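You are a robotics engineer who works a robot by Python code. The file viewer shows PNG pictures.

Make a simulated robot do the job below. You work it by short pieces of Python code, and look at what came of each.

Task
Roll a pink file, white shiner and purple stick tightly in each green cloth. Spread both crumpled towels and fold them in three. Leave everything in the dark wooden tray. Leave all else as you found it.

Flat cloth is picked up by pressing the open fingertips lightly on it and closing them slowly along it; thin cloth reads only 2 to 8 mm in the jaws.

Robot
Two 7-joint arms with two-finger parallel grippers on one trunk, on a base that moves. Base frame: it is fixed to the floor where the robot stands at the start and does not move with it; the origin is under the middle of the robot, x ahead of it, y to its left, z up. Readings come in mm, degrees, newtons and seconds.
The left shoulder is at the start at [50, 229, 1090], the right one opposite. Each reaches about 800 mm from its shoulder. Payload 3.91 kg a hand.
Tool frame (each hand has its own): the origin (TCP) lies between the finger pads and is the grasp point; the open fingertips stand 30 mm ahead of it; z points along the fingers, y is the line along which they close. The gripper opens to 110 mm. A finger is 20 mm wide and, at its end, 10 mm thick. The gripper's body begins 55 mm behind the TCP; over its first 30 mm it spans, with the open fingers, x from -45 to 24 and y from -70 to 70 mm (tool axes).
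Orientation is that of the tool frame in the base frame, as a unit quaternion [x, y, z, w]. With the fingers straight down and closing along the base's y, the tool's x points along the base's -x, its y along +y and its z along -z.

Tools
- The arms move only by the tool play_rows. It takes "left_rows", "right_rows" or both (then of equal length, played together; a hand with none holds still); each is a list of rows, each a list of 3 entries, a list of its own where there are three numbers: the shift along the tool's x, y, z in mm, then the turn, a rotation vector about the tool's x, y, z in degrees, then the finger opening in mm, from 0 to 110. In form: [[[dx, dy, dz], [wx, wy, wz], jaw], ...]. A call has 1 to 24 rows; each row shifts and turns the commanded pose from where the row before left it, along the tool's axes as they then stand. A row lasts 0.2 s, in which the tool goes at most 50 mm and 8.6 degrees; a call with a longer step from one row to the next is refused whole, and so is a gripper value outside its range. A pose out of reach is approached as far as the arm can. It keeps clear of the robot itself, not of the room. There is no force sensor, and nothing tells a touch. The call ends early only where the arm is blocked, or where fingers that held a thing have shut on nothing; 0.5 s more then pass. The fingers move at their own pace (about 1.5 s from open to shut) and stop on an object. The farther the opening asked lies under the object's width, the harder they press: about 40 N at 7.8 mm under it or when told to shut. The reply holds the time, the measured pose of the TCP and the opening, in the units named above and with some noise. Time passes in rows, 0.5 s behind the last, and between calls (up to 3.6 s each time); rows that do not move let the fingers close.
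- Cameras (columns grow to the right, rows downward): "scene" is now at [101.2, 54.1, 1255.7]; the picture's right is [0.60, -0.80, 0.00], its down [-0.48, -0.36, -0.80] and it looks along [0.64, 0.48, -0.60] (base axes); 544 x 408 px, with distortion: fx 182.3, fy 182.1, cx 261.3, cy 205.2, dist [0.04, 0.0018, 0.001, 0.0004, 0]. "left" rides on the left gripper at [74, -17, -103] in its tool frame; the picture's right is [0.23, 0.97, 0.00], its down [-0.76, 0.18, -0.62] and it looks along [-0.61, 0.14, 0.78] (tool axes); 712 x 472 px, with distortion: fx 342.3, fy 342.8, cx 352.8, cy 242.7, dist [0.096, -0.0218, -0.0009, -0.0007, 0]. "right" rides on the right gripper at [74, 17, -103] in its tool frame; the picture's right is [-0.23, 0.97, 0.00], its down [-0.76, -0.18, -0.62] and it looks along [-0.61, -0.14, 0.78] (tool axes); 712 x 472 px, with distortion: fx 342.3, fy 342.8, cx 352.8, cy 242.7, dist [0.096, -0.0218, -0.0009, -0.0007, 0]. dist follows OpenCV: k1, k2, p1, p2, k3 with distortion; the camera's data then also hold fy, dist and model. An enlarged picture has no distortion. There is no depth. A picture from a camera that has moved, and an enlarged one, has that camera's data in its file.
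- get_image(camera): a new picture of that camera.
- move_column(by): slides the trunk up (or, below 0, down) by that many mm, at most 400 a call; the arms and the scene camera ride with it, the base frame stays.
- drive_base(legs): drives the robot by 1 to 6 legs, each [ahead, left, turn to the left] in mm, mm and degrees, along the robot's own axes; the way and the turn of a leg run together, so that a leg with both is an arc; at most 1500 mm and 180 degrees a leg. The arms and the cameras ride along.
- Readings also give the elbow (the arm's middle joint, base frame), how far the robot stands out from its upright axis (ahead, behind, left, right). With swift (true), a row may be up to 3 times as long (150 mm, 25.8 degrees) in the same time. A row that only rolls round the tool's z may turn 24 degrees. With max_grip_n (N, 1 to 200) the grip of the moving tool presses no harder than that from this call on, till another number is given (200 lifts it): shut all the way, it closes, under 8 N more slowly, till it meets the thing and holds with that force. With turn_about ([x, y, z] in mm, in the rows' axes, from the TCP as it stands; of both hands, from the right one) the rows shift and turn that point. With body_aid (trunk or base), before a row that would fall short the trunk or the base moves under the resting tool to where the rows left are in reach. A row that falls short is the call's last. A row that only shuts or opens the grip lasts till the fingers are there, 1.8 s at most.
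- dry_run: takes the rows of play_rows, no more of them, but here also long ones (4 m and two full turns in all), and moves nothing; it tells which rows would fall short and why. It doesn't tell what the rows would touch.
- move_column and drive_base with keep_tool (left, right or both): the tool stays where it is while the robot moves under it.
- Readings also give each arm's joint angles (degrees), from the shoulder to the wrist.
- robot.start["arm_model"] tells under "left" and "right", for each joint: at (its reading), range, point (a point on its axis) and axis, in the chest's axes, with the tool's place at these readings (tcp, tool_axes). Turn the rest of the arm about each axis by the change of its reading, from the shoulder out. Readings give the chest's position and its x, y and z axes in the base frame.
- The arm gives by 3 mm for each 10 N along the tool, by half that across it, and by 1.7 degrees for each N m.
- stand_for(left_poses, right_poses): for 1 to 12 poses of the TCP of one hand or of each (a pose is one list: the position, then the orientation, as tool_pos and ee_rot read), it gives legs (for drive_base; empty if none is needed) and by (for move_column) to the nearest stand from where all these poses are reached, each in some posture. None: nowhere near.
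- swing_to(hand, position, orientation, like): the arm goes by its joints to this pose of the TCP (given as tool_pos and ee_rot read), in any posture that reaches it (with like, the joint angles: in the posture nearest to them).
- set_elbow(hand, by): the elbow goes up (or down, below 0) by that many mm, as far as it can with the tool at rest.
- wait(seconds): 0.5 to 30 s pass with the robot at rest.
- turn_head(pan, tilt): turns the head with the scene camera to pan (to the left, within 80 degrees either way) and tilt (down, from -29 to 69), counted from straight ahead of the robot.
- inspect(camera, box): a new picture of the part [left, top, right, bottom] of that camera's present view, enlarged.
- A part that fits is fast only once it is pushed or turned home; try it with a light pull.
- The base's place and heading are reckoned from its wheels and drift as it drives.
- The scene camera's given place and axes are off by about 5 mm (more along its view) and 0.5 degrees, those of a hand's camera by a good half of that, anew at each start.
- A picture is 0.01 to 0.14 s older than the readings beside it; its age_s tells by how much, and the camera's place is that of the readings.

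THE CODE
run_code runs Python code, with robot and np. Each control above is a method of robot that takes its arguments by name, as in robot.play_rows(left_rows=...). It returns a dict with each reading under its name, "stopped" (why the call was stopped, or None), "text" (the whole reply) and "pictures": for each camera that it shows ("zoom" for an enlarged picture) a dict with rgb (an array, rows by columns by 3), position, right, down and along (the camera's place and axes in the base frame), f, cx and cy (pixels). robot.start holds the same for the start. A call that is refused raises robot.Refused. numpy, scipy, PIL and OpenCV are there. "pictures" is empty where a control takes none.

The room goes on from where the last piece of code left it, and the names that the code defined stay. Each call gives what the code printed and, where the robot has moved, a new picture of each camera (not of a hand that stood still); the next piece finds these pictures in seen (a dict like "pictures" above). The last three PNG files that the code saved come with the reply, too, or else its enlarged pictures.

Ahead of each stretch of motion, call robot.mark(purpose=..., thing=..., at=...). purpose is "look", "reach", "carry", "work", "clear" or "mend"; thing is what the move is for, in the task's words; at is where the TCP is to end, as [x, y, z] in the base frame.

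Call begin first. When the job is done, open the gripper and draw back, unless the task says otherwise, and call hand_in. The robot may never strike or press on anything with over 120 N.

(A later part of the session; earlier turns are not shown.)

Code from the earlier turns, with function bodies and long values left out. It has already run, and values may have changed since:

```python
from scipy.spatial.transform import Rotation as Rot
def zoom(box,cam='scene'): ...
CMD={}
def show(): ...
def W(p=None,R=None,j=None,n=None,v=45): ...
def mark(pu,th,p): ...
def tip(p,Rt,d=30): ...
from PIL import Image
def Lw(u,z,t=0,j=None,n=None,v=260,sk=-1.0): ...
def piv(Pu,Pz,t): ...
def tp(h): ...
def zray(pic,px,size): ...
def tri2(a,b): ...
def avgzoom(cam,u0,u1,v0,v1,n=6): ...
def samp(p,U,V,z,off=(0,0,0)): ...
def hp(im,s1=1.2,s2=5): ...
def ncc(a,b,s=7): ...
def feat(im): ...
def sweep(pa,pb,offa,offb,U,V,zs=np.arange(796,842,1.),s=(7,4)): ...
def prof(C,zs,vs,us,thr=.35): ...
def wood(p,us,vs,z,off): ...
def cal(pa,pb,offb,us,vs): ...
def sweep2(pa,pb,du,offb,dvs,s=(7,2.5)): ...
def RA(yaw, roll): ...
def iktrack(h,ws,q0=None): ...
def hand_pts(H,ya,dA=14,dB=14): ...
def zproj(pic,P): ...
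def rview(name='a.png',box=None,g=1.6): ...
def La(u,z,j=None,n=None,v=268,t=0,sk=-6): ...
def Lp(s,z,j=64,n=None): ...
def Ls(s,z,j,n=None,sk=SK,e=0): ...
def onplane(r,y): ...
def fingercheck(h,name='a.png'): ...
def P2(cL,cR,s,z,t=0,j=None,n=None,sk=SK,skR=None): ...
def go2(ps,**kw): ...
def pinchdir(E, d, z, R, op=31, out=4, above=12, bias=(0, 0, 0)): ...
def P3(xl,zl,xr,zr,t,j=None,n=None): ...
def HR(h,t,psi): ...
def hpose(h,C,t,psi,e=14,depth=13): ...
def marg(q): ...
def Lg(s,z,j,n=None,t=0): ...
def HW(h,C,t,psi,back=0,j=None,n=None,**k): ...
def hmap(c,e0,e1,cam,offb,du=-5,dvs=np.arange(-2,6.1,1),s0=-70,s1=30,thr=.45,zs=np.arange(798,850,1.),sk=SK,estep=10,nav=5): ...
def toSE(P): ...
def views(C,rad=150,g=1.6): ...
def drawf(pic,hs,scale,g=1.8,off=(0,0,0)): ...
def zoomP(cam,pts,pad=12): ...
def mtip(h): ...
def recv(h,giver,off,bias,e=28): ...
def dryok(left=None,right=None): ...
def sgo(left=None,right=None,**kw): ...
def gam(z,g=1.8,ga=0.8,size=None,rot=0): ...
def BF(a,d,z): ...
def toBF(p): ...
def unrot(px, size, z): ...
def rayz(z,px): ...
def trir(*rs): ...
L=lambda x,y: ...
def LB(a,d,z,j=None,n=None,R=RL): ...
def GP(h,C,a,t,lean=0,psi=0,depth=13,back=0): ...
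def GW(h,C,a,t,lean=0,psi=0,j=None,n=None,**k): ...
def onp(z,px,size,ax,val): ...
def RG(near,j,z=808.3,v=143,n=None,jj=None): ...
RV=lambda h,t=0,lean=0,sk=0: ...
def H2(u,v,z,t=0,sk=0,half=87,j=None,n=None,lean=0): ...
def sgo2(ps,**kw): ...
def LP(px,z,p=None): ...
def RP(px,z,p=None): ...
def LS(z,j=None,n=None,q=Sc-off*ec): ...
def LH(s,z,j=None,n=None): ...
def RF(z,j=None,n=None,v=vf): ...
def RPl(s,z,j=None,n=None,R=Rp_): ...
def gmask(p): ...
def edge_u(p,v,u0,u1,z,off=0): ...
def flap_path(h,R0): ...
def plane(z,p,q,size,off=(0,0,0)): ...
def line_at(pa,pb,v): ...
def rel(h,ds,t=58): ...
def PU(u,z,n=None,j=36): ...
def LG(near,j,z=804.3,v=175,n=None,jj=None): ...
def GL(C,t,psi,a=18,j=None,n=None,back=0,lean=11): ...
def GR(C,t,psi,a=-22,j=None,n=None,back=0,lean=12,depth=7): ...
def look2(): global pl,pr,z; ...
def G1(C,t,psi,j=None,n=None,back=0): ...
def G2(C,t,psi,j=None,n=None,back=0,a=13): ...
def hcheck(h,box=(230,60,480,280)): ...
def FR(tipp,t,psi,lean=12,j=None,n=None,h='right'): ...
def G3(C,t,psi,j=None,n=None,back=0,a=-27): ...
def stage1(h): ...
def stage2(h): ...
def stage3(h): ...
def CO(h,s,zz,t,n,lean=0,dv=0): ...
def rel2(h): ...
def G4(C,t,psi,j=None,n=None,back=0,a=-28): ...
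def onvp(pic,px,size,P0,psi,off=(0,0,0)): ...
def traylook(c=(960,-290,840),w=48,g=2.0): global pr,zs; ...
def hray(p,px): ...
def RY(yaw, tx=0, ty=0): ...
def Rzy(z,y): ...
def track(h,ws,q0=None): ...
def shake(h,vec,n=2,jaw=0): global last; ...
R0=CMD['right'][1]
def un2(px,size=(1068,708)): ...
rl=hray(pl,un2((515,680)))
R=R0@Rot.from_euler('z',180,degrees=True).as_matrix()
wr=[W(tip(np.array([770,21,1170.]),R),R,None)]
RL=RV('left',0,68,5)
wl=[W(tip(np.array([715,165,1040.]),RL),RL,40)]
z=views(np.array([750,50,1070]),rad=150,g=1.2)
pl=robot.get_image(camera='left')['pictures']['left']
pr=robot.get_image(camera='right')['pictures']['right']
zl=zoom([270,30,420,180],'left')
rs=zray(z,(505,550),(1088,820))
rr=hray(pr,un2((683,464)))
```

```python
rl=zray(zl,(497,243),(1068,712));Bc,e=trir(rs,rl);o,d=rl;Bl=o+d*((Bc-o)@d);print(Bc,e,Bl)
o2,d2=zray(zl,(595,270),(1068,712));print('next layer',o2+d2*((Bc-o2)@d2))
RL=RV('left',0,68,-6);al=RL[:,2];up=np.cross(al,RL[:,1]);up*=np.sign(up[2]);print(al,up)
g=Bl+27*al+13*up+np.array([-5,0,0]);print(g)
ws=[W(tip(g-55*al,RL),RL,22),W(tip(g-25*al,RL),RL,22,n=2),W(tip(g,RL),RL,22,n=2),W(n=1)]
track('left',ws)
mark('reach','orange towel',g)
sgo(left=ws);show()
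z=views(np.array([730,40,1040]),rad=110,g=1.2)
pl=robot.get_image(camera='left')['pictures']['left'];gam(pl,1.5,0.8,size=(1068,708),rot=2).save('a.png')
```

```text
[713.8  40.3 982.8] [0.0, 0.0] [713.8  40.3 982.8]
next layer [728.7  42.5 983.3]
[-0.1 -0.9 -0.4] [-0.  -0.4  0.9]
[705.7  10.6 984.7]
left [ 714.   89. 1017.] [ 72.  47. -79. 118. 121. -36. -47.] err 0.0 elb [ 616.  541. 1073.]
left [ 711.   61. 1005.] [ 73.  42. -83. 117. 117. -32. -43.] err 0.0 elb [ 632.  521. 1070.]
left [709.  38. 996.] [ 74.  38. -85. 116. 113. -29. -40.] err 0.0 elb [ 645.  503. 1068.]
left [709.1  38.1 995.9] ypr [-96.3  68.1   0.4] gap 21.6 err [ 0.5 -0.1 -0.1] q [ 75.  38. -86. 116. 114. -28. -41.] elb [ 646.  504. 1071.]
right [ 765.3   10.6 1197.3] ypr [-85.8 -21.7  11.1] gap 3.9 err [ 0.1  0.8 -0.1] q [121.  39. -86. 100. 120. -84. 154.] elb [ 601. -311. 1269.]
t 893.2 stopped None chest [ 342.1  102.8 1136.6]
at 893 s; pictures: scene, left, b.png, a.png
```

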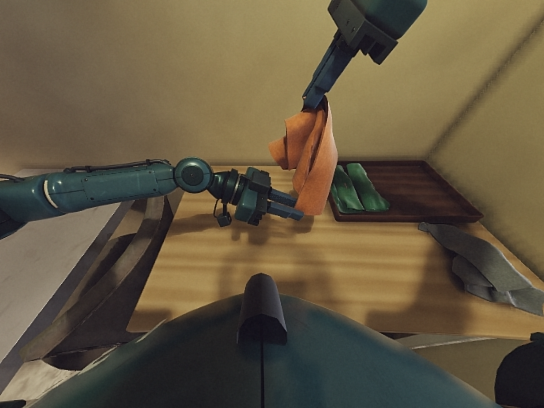

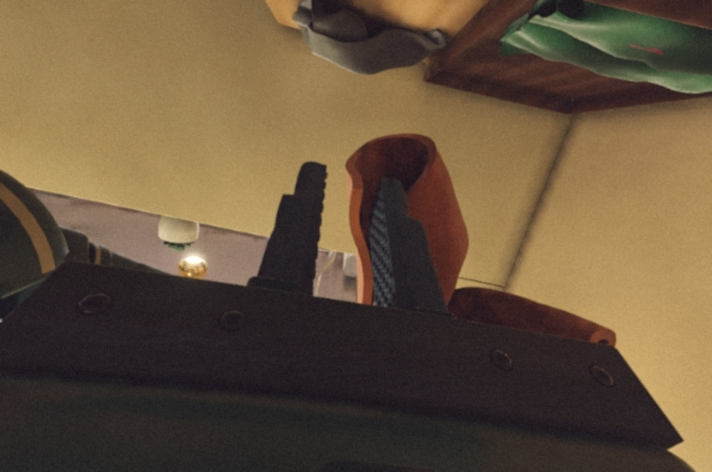

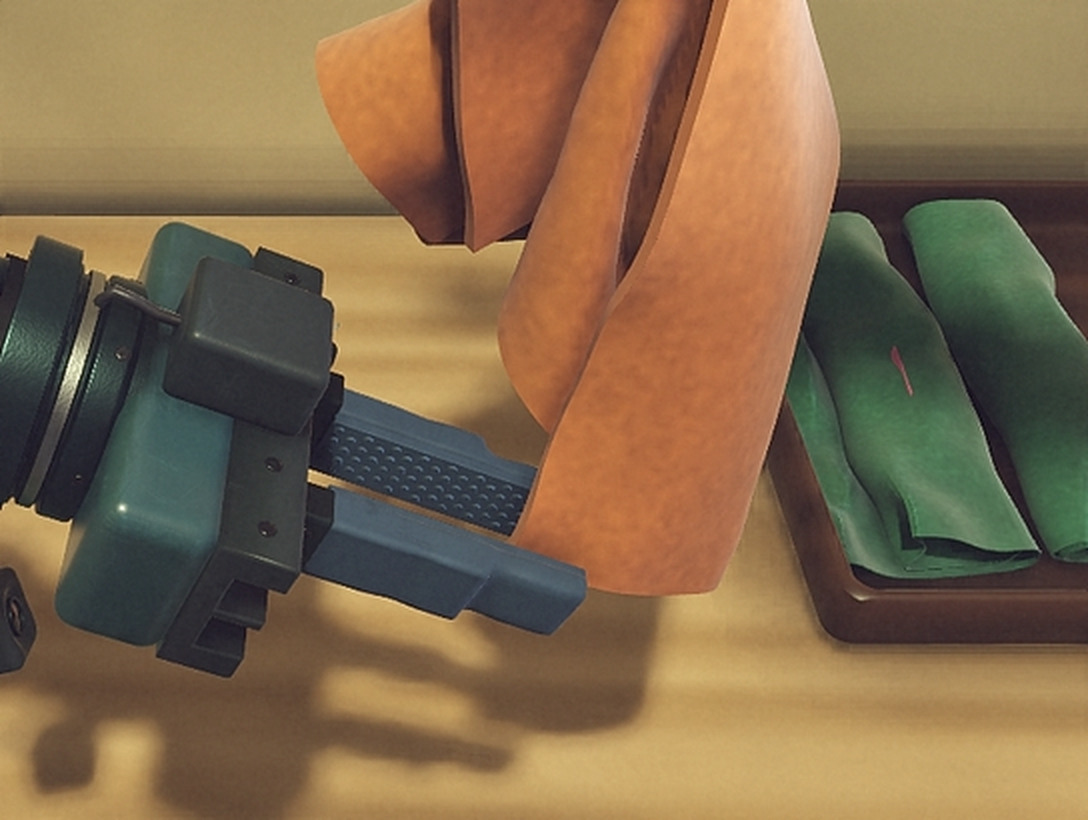

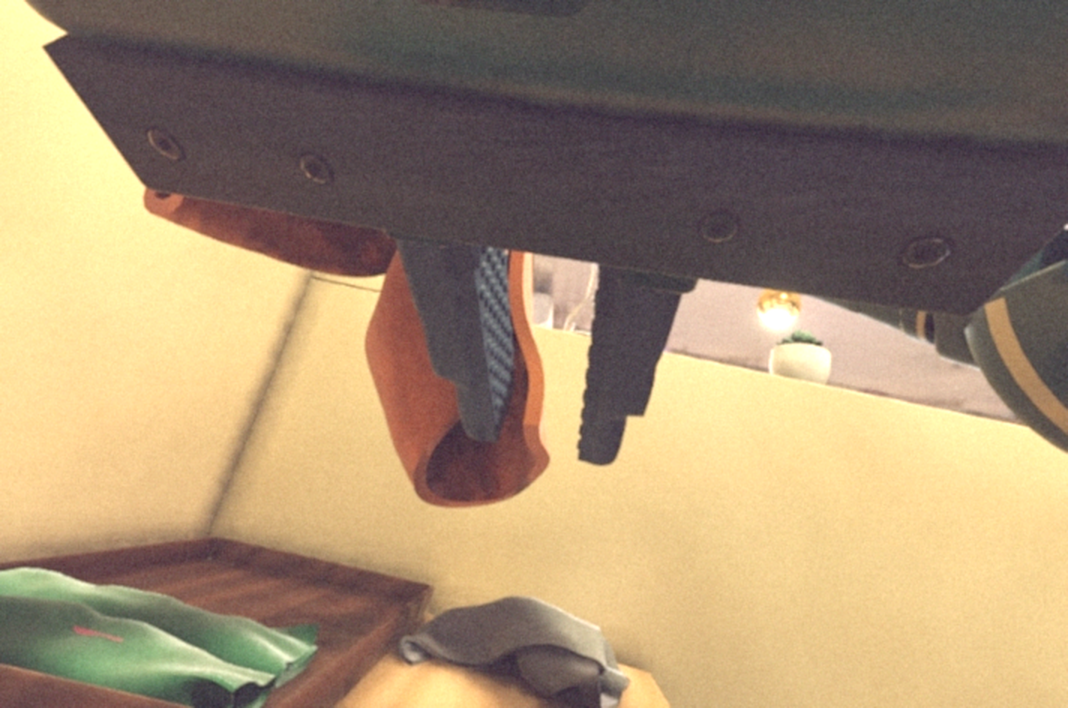

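```python
g2=g+4*al+np.array([1.5,0,0])
mark('reach','orange towel',g2)
sgo(left=[W(tip(g2,RL),RL,14,n=1),W(j=0,n=1),W(n=3)],max_grip_n=20);show()
mark('work','orange towel',[735,215,1150])
Rr=R0@Rot.from_euler('z',180,degrees=True).as_matrix()
sgo(left=[W(tip(np.array([690,110,1030.]),RL),RL,0),W(tip(np.array([735,215,1150.]),RL),RL,0)]);show()
z=views(np.array([750,110,1070]),rad=200,g=1.2)
pl=robot.get_image(camera='left')['pictures']['left'];pr=robot.get_image(camera='right')['pictures']['right']
Image.fromarray(np.vstack([np.array(gam(pl,1.5,0.8,size=(1068,708),rot=2)),np.array(gam(pr,1.3,0.9,size=(1068,708),rot=2))])).save('a.png')
```

```text
left [710.4  34.6 995.1] ypr [-96.4  68.1   0.5] gap 3.1 err [0.7 0.1 0.6] q [ 75.  37. -86. 115. 114. -28. -41.] elb [ 648.  500. 1070.]
right [ 765.3   10.6 1197.2] ypr [-85.8 -21.7  11.1] gap 3.9 err [ 0.1  0.8 -0.2] q [121.  39. -86. 100. 120. -84. 154.] elb [ 601. -311. 1269.]
t 895.1 stopped None chest [ 342.1  102.8 1136.6]
left [ 737.7  238.8 1161. ] ypr [-95.6  67.9  -0.5] gap 3.1 err [-0.2 -3.9 -0.2] q [ 82.  65. -63. 110. 146. -65. -52.] elb [ 547.  602. 1127.]
right [ 763.2   16.2 1198.1] ypr [-85.8 -22.9  11. ] gap 4.4 err [-2.   6.4  0.7] q [121.  39. -86. 101. 120. -82. 154.] elb [ 602. -310. 1269.]
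t 896.9 stopped None chest [ 342.2  102.9 1137.2]
at 898 s; pictures: scene, right, left, b.png, a.png
```

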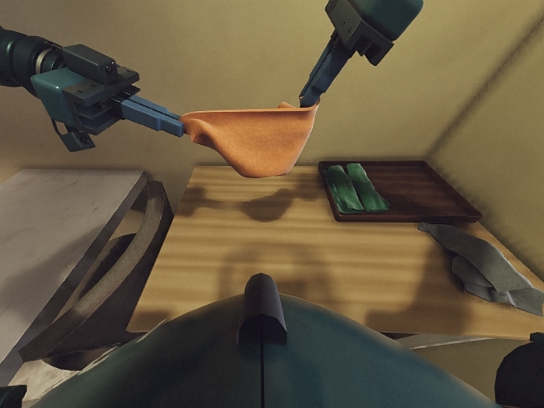

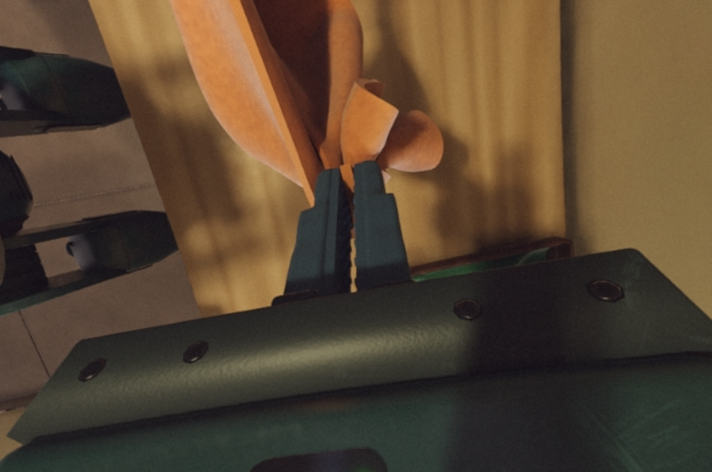

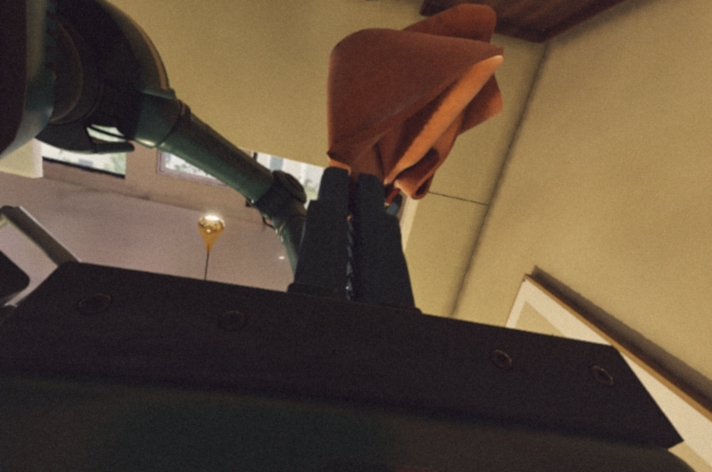

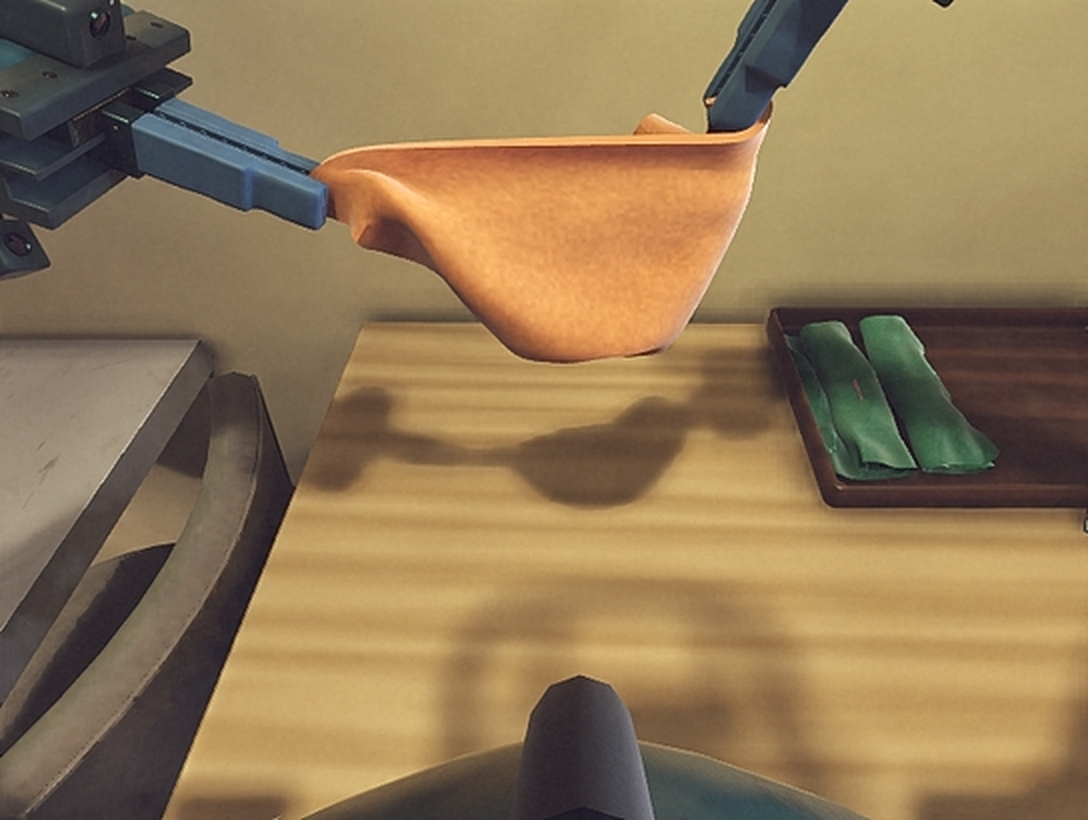

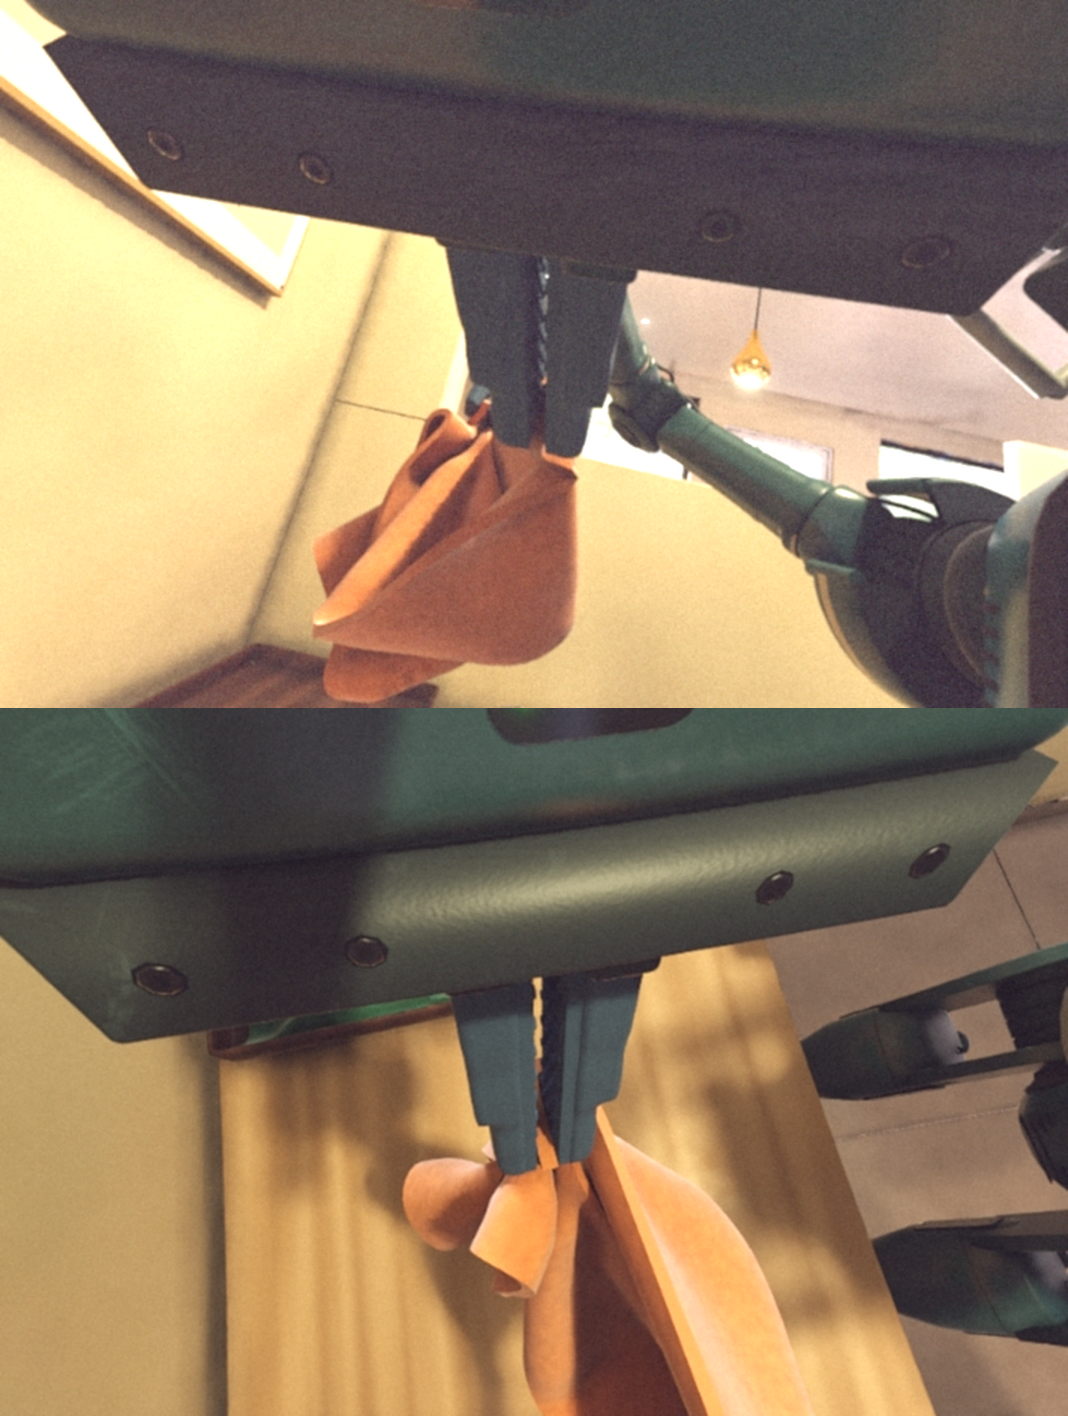

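```python
mark('clear','orange towel',[760,-60,1230])
pL=np.array([735,200,1150.])
Rr=CMD['right'][1];t0=tp('right')
sgo(left=[W(tip(pL,RL),RL,0,n=1)],right=[W(n=1),W(j=36,n=3),W(tip(t0-60*Rr[:,2],Rr),Rr,36,n=2)]);show()
z=views(np.array([750,130,1050]),rad=220,g=1.2)
pl=robot.get_image(camera='left')['pictures']['left'];pr=robot.get_image(camera='right')['pictures']['right']
Image.fromarray(np.vstack([np.array(gam(pl,1.5,0.8,size=(1068,708),rot=2)),np.array(gam(pr,1.3,0.9,size=(1068,708),rot=2))])).save('a.png')
```

```text
left [ 738.9  227.9 1161.3] ypr [-95.7  67.9  -0.4] gap 3.1 err [0.9 0.3 0.1] q [ 82.  63. -63. 110. 145. -64. -51.] elb [ 555.  598. 1126.]
right [ 754.7  -11.5 1252.6] ypr [-85.8 -21.4  10.9] gap 35.6 err [-0.9  1.2  0.4] q [126.  39. -83.  94. 124. -92. 152.] elb [ 589. -311. 1286.]
t 900.4 stopped None chest [ 342.3  102.9 1137.2]
at 902 s; pictures: scene, right, left, b.png, a.png
```

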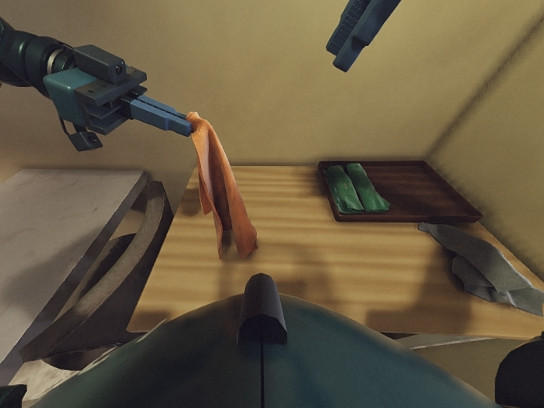

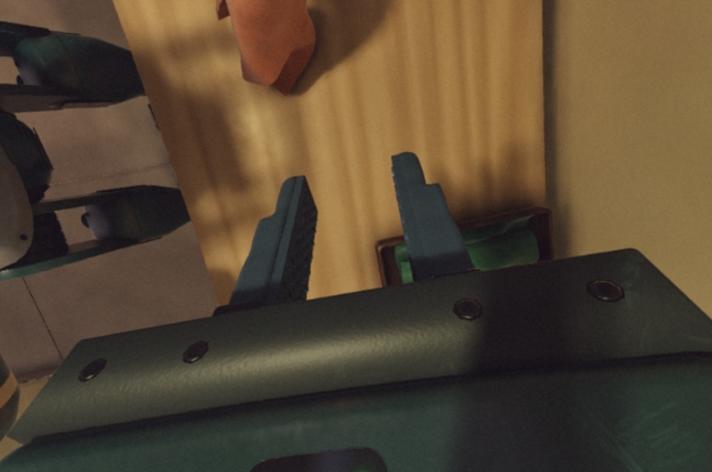

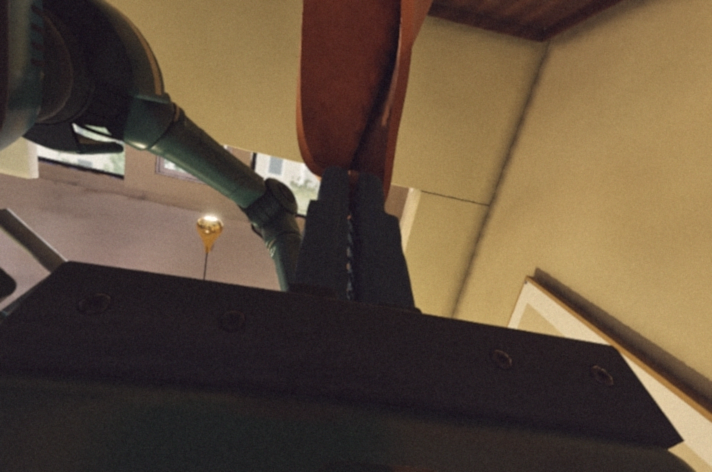

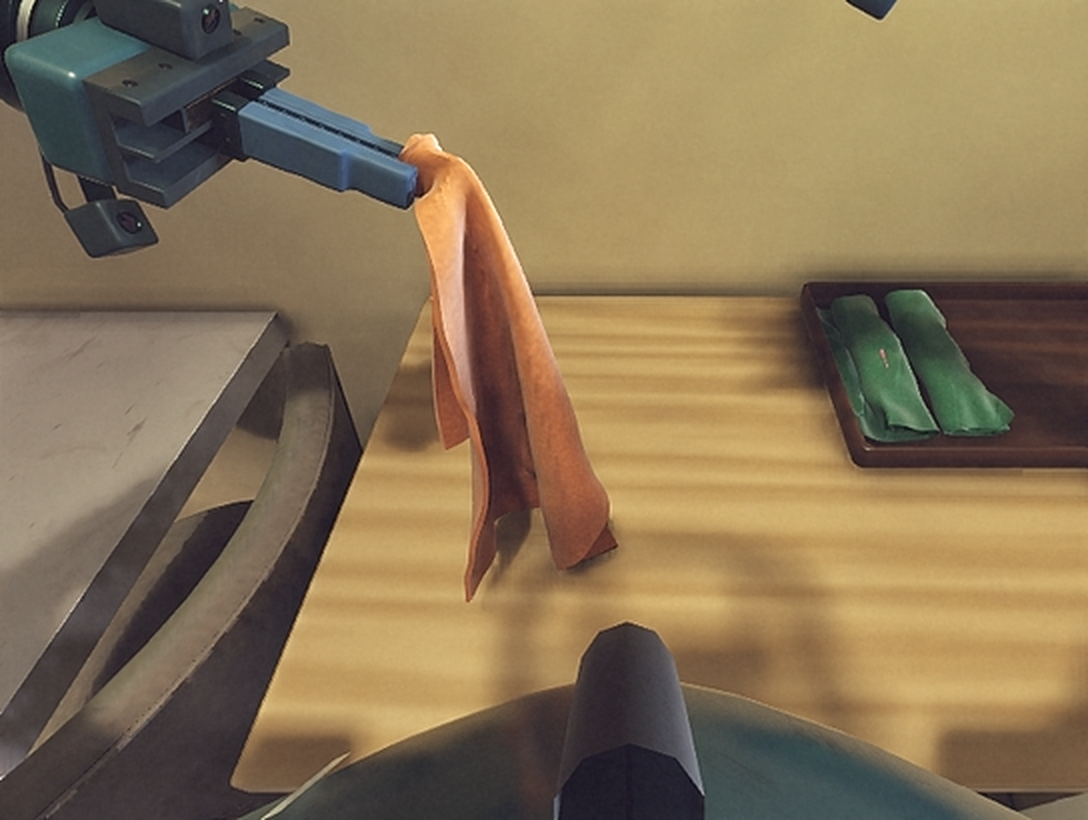

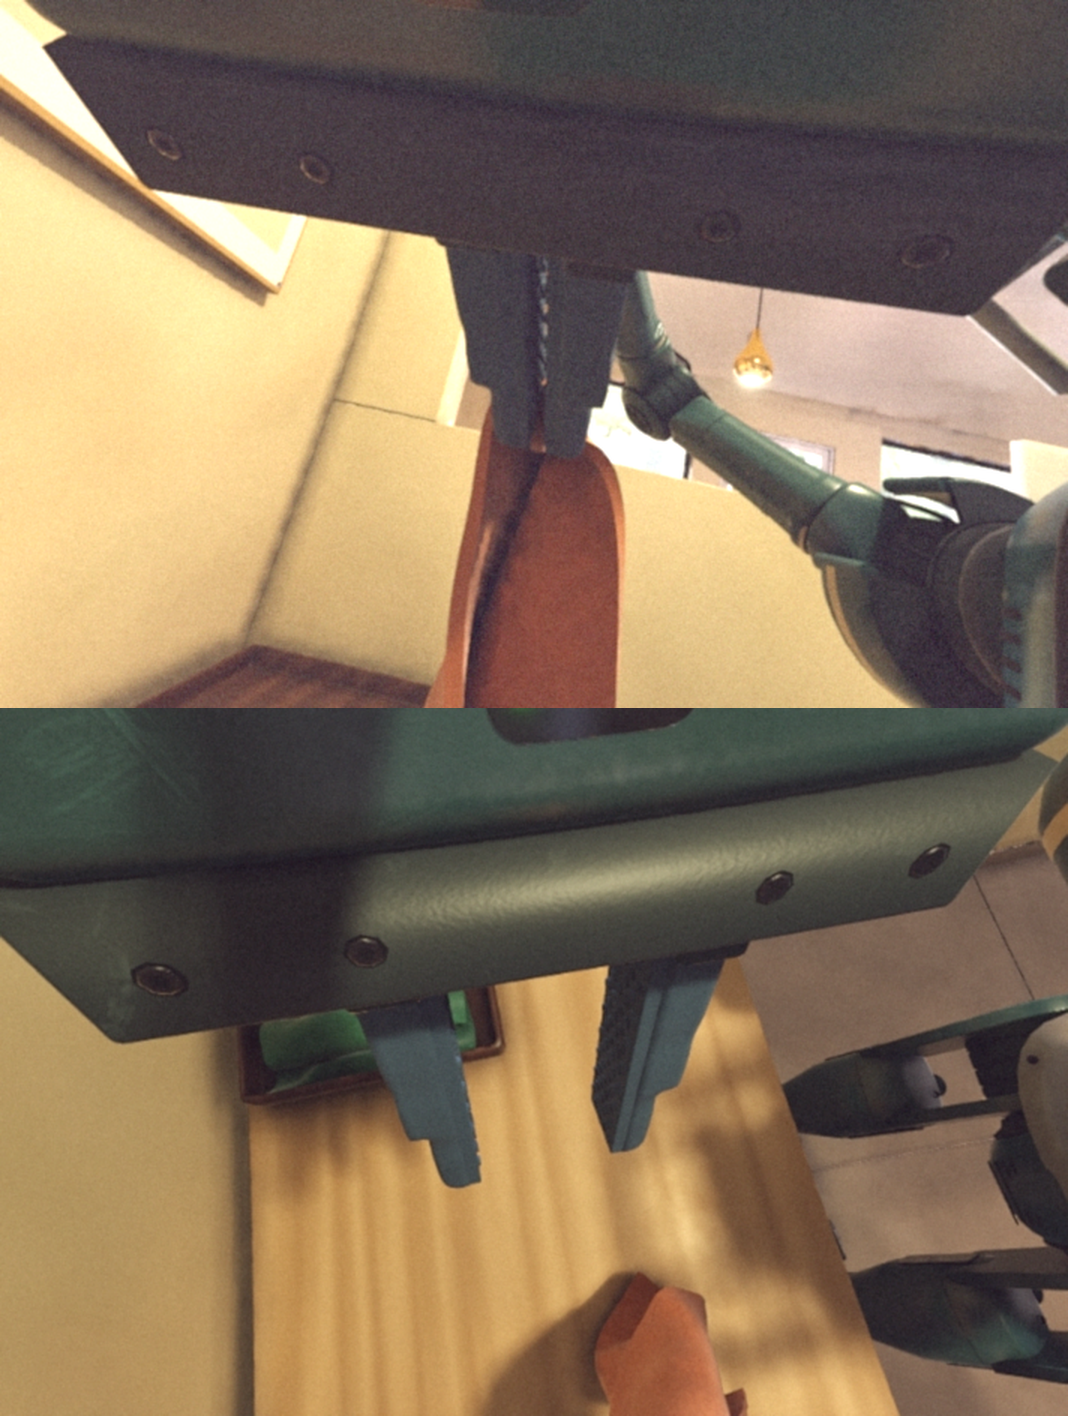

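```python
for nm,px in dict(C=(468,600),A=(447,447),D=(617,547)).items():
    o,d=zray(z,px,(1088,820));print(nm,[(o+d*(u-o[0])/d[0]).round().tolist() for u in(680,720,760,800)])
print('D',trir(zray(z,(617,547),(1088,820)),hray(pr,un2((640,1275-708)))))
print('C',trir(zray(z,(468,600),(1088,820)),hray(pr,un2((742,1392-708)))))
RL=RV('left',0,15,0);RRr=RV('right',0,68,0)
wl=[W(tip(np.array([740,170,1215.]),RL),RL,0)]
Rm=R0@Rot.from_euler('z',90,degrees=True).as_matrix()
wr=[W(tip(np.array([750,-20,1170.]),Rm),Rm,36),W(tip(np.array([745,-30,1090.]),R0),R0,36),W(tip(np.array([745,0,1020.]),RRr),RRr,30)]
track('left',wl);track('right',wr);print(dryok(wl,None))
```

```text
C [[680.0, 250.0, 776.0], [720.0, 276.0, 686.0], [760.0, 302.0, 597.0], [800.0, 328.0, 507.0]]
A [[680.0, 214.0, 1006.0], [720.0, 234.0, 957.0], [760.0, 254.0, 908.0], [800.0, 274.0, 859.0]]
D [[680.0, 107.0, 873.0], [720.0, 108.0, 801.0], [760.0, 109.0, 728.0], [800.0, 110.0, 656.0]]
D (array([717.4, 106.8, 805.1]), [0.8, 0.8])
C (array([657.1, 223.2, 821.3]), [12.7, 12.7])
left [ 740.  178. 1244.] [ 121.   31.  -77.   89.  125. -103.  -18.] err 0.0 elb [ 633.  468. 1283.]
right [ 745.  -31. 1197.] [112.  46. -72. 105. 116. -93.  65.] err 0.0 elb [ 597. -339. 1228.]
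right [ 740.  -41. 1117.] [ 96.  51. -67. 116. 106. -89. -24.] err 0.0 elb [ 592. -360. 1168.]
right [ 745.  -28. 1031.] [ 58.  64. -59. 114. 134. -53. -61.] err 0.0 elb [ 520. -400. 1066.]
True
at 905 s; pictures: scene
```

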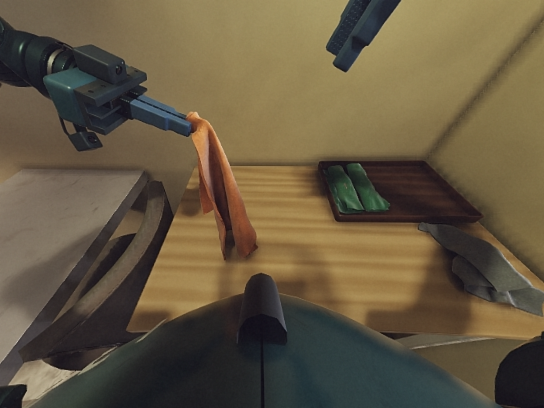

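```python
mark('reach','orange towel',[745,0,1020])
sgo(left=wl,right=wr);show()
def both2():
    global pl,pr
    pl=robot.get_image(camera='left')['pictures']['left'];pr=robot.get_image(camera='right')['pictures']['right']
    Image.fromarray(np.vstack([np.array(gam(pl,1.5,0.8,size=(1068,708),rot=2)),np.array(gam(pr,1.3,0.9,size=(1068,708),rot=2))])).save('a.png')
z=views(np.array([750,130,1050]),rad=220,g=1.2);both2()
```

```text
left [ 740.5  177.6 1244.3] ypr [-90.   14.9  -0. ] gap 3.1 err [ 0.5 -0.2  0.3] q [ 122.   30.  -78.   89.  125. -103.  -19.] elb [ 633.  468. 1284.]
right [ 745.1  -27.5 1031.3] ypr [89.8 68.1  0.2] gap 30.4 err [0.1 0.3 0.1] q [ 60.  64. -60. 114. 135. -53. -62.] elb [ 519. -400. 1068.]
t 911.6 stopped None chest [ 342.3  102.7 1135.8]
at 912 s; pictures: scene, right, left, b.png, a.png
```

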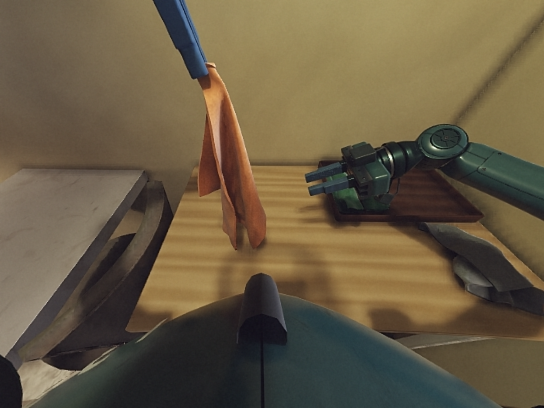

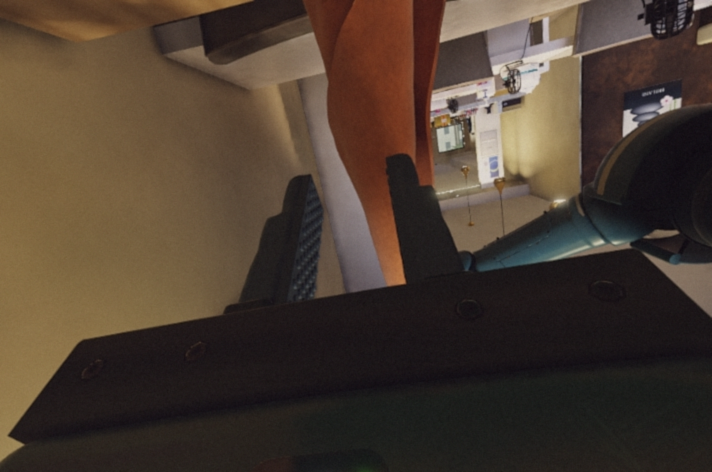

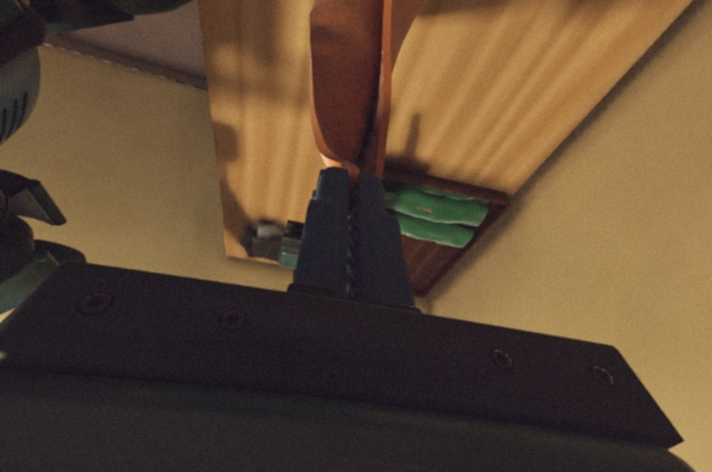

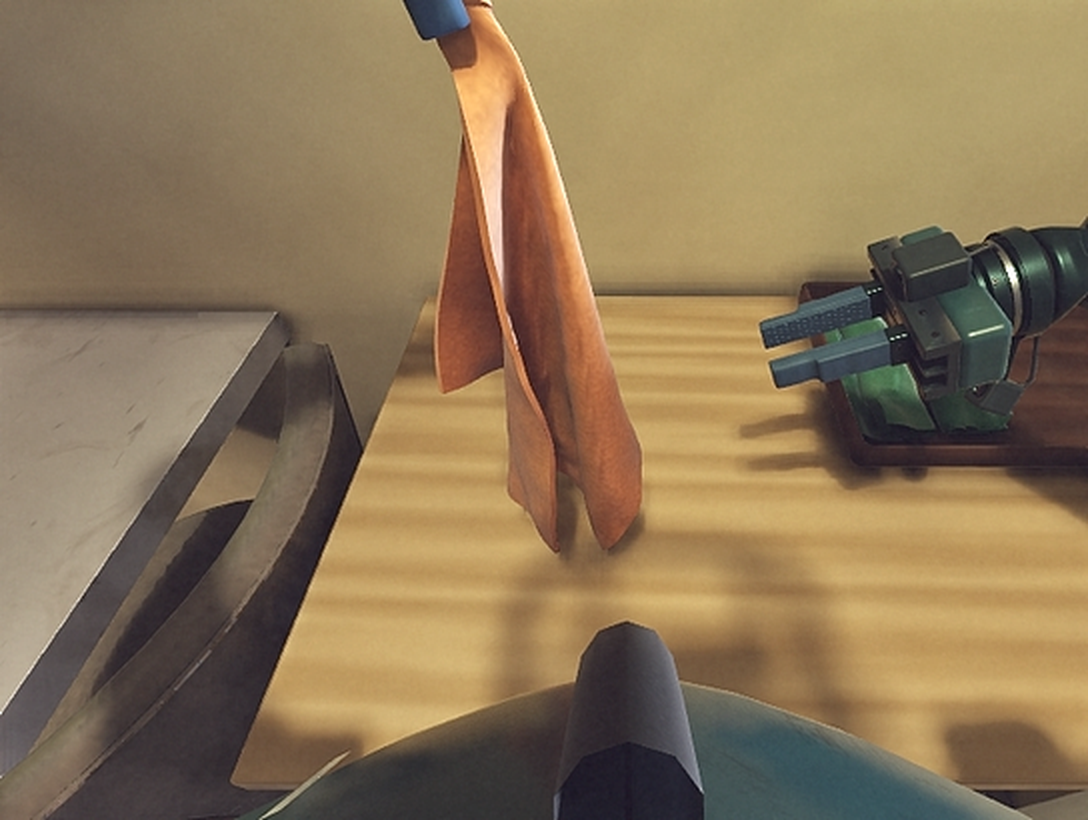

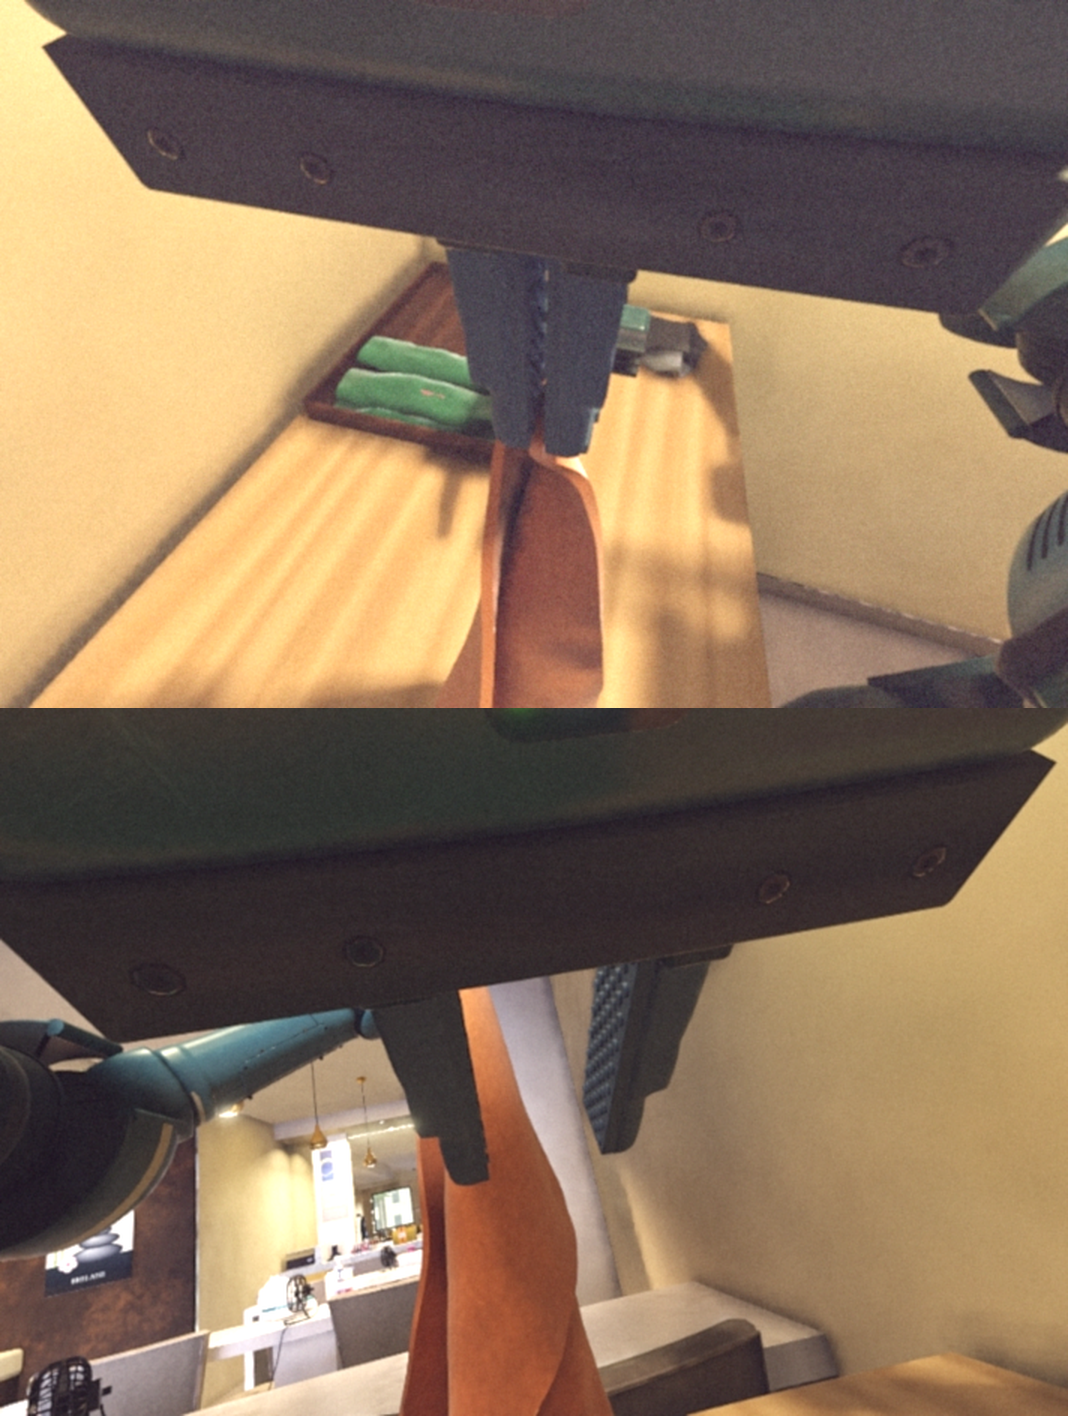

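```python
for nm,px in dict(C=(558,552),A=(443,393),D=(610,550)).items():
    o,d=zray(z,px,(1088,820));print(nm,[((o+d*(u-o[0])/d[0]).round().tolist(),round(np.linalg.norm(o+d*(u-o[0])/d[0]-[740,170,1215]))) for u in(680,700,720,760,800)])
RLb=RV('left',5,20,0)
wl=[]
for a in(80,160):
    R=RLb@Rot.from_euler('z',a,degrees=True).as_matrix();print(R[:,0].round(2));wl.append(W(tip(np.array([750,185,1250.]),R),R,0))
track('left',wl)
```

```text
C [([680.0, 156.0, 864.0], 356), ([700.0, 160.0, 827.0], 390), ([720.0, 165.0, 790.0], 426), ([760.0, 175.0, 716.0], 500), ([800.0, 184.0, 642.0], 576)]
A [([680.0, 204.0, 1054.0], 175), ([700.0, 214.0, 1034.0], 190), ([720.0, 223.0, 1014.0], 209), ([760.0, 241.0, 974.0], 252), ([800.0, 259.0, 933.0], 302)]
D [([680.0, 112.0, 866.0], 359), ([700.0, 113.0, 829.0], 392), ([720.0, 114.0, 792.0], 427), ([760.0, 116.0, 719.0], 500), ([800.0, 118.0, 645.0], 575)]
[1.  0.2 0. ]
[ 0.3 -0.9  0.3]
left [ 748.  195. 1278.] [ 115.   31.  -63.   87.  117. -108.  -98.] err 0.0 elb [ 643.  471. 1261.]
left [ 748.  195. 1278.] [ 107.   27.  -50.   89.  110. -115. -172.] err 7.3 elb [ 665.  454. 1232.]
at 912 s; pictures: none, as the robot has not moved
```

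```python
for t,lean,amax,pp in((5,28,145,(750,185,1240)),(10,28,145,(750,170,1240)),(15,25,150,(760,170,1240)),(0,30,145,(750,170,1240))):
    RLb=RV('left',t,lean,0);wl=[]
    for a in(amax/2,amax):
        R=RLb@Rot.from_euler('z',a,degrees=True).as_matrix();wl.append(W(tip(np.array(pp,float),R),R,0))
    print(t,lean,R[:,0].round(2));track('left',wl)
```

```text
5 28 [ 0.5 -0.7  0.4]
left [ 748.  199. 1266.] [ 111.   36.  -61.   92.  119. -101.  -92.] err 0.0 elb [ 637.  497. 1240.]
left [ 748.  199. 1266.] [ 105.   33.  -52.   92.  114. -106. -161.] err 0.0 elb [ 654.  483. 1218.]
10 28 [ 0.5 -0.7  0.5]
left [ 745.  184. 1266.] [112.  36. -62.  96. 116. -97. -91.] err 0.0 elb [ 637.  495. 1244.]
left [ 745.  184. 1266.] [ 107.   33.  -53.   96.  111. -103. -161.] err 0.0 elb [ 653.  482. 1224.]
15 25 [ 0.4 -0.8  0.5]
left [ 753.  183. 1266.] [114.  35. -63.  96. 112. -97. -95.] err 0.0 elb [ 636.  491. 1251.]
left [ 753.  183. 1266.] [ 109.   33.  -56.   96.  108. -102. -168.] err 0.0 elb [ 650.  481. 1234.]
0 30 [ 0.6 -0.7  0.4]
left [ 750.  185. 1266.] [ 110.   34.  -61.   89.  122. -101.  -90.] err 0.0 elb [ 646.  485. 1237.]
left [ 750.  185. 1266.] [ 104.   30.  -51.   89.  116. -106. -159.] err 0.0 elb [ 663.  469. 1214.]
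at 912 s; pictures: none, as the robot has not moved
```

```python
RLb=RV('left',5,26,0);R=RLb@Rot.from_euler('z',148,degrees=True).as_matrix()
mark('work','orange towel',[745,190,1240])
sgo(left=[W(tip(np.array([745,190,1240.]),R),R,0),W(n=4)]);show()
z=views(np.array([750,130,1050]),rad=200,g=1.2);both2()
```

```text
left [ 743.1  203.7 1266.8] ypr [123.2 -24.6  10.3] gap 2.9 err [ 0.5  0.5 -0.1] q [ 108.   34.  -55.   92.  116. -106. -164.] elb [ 648.  488. 1228.]
right [ 744.6  -27.3 1031.4] ypr [90.  67.9  0. ] gap 30.4 err [-0.4  0.5  0.2] q [ 60.  64. -60. 114. 134. -53. -62.] elb [ 521. -400. 1068.]
t 916.6 stopped None chest [ 342.3  102.9 1136.2]
at 918 s; pictures: scene, left, b.png, a.png
```

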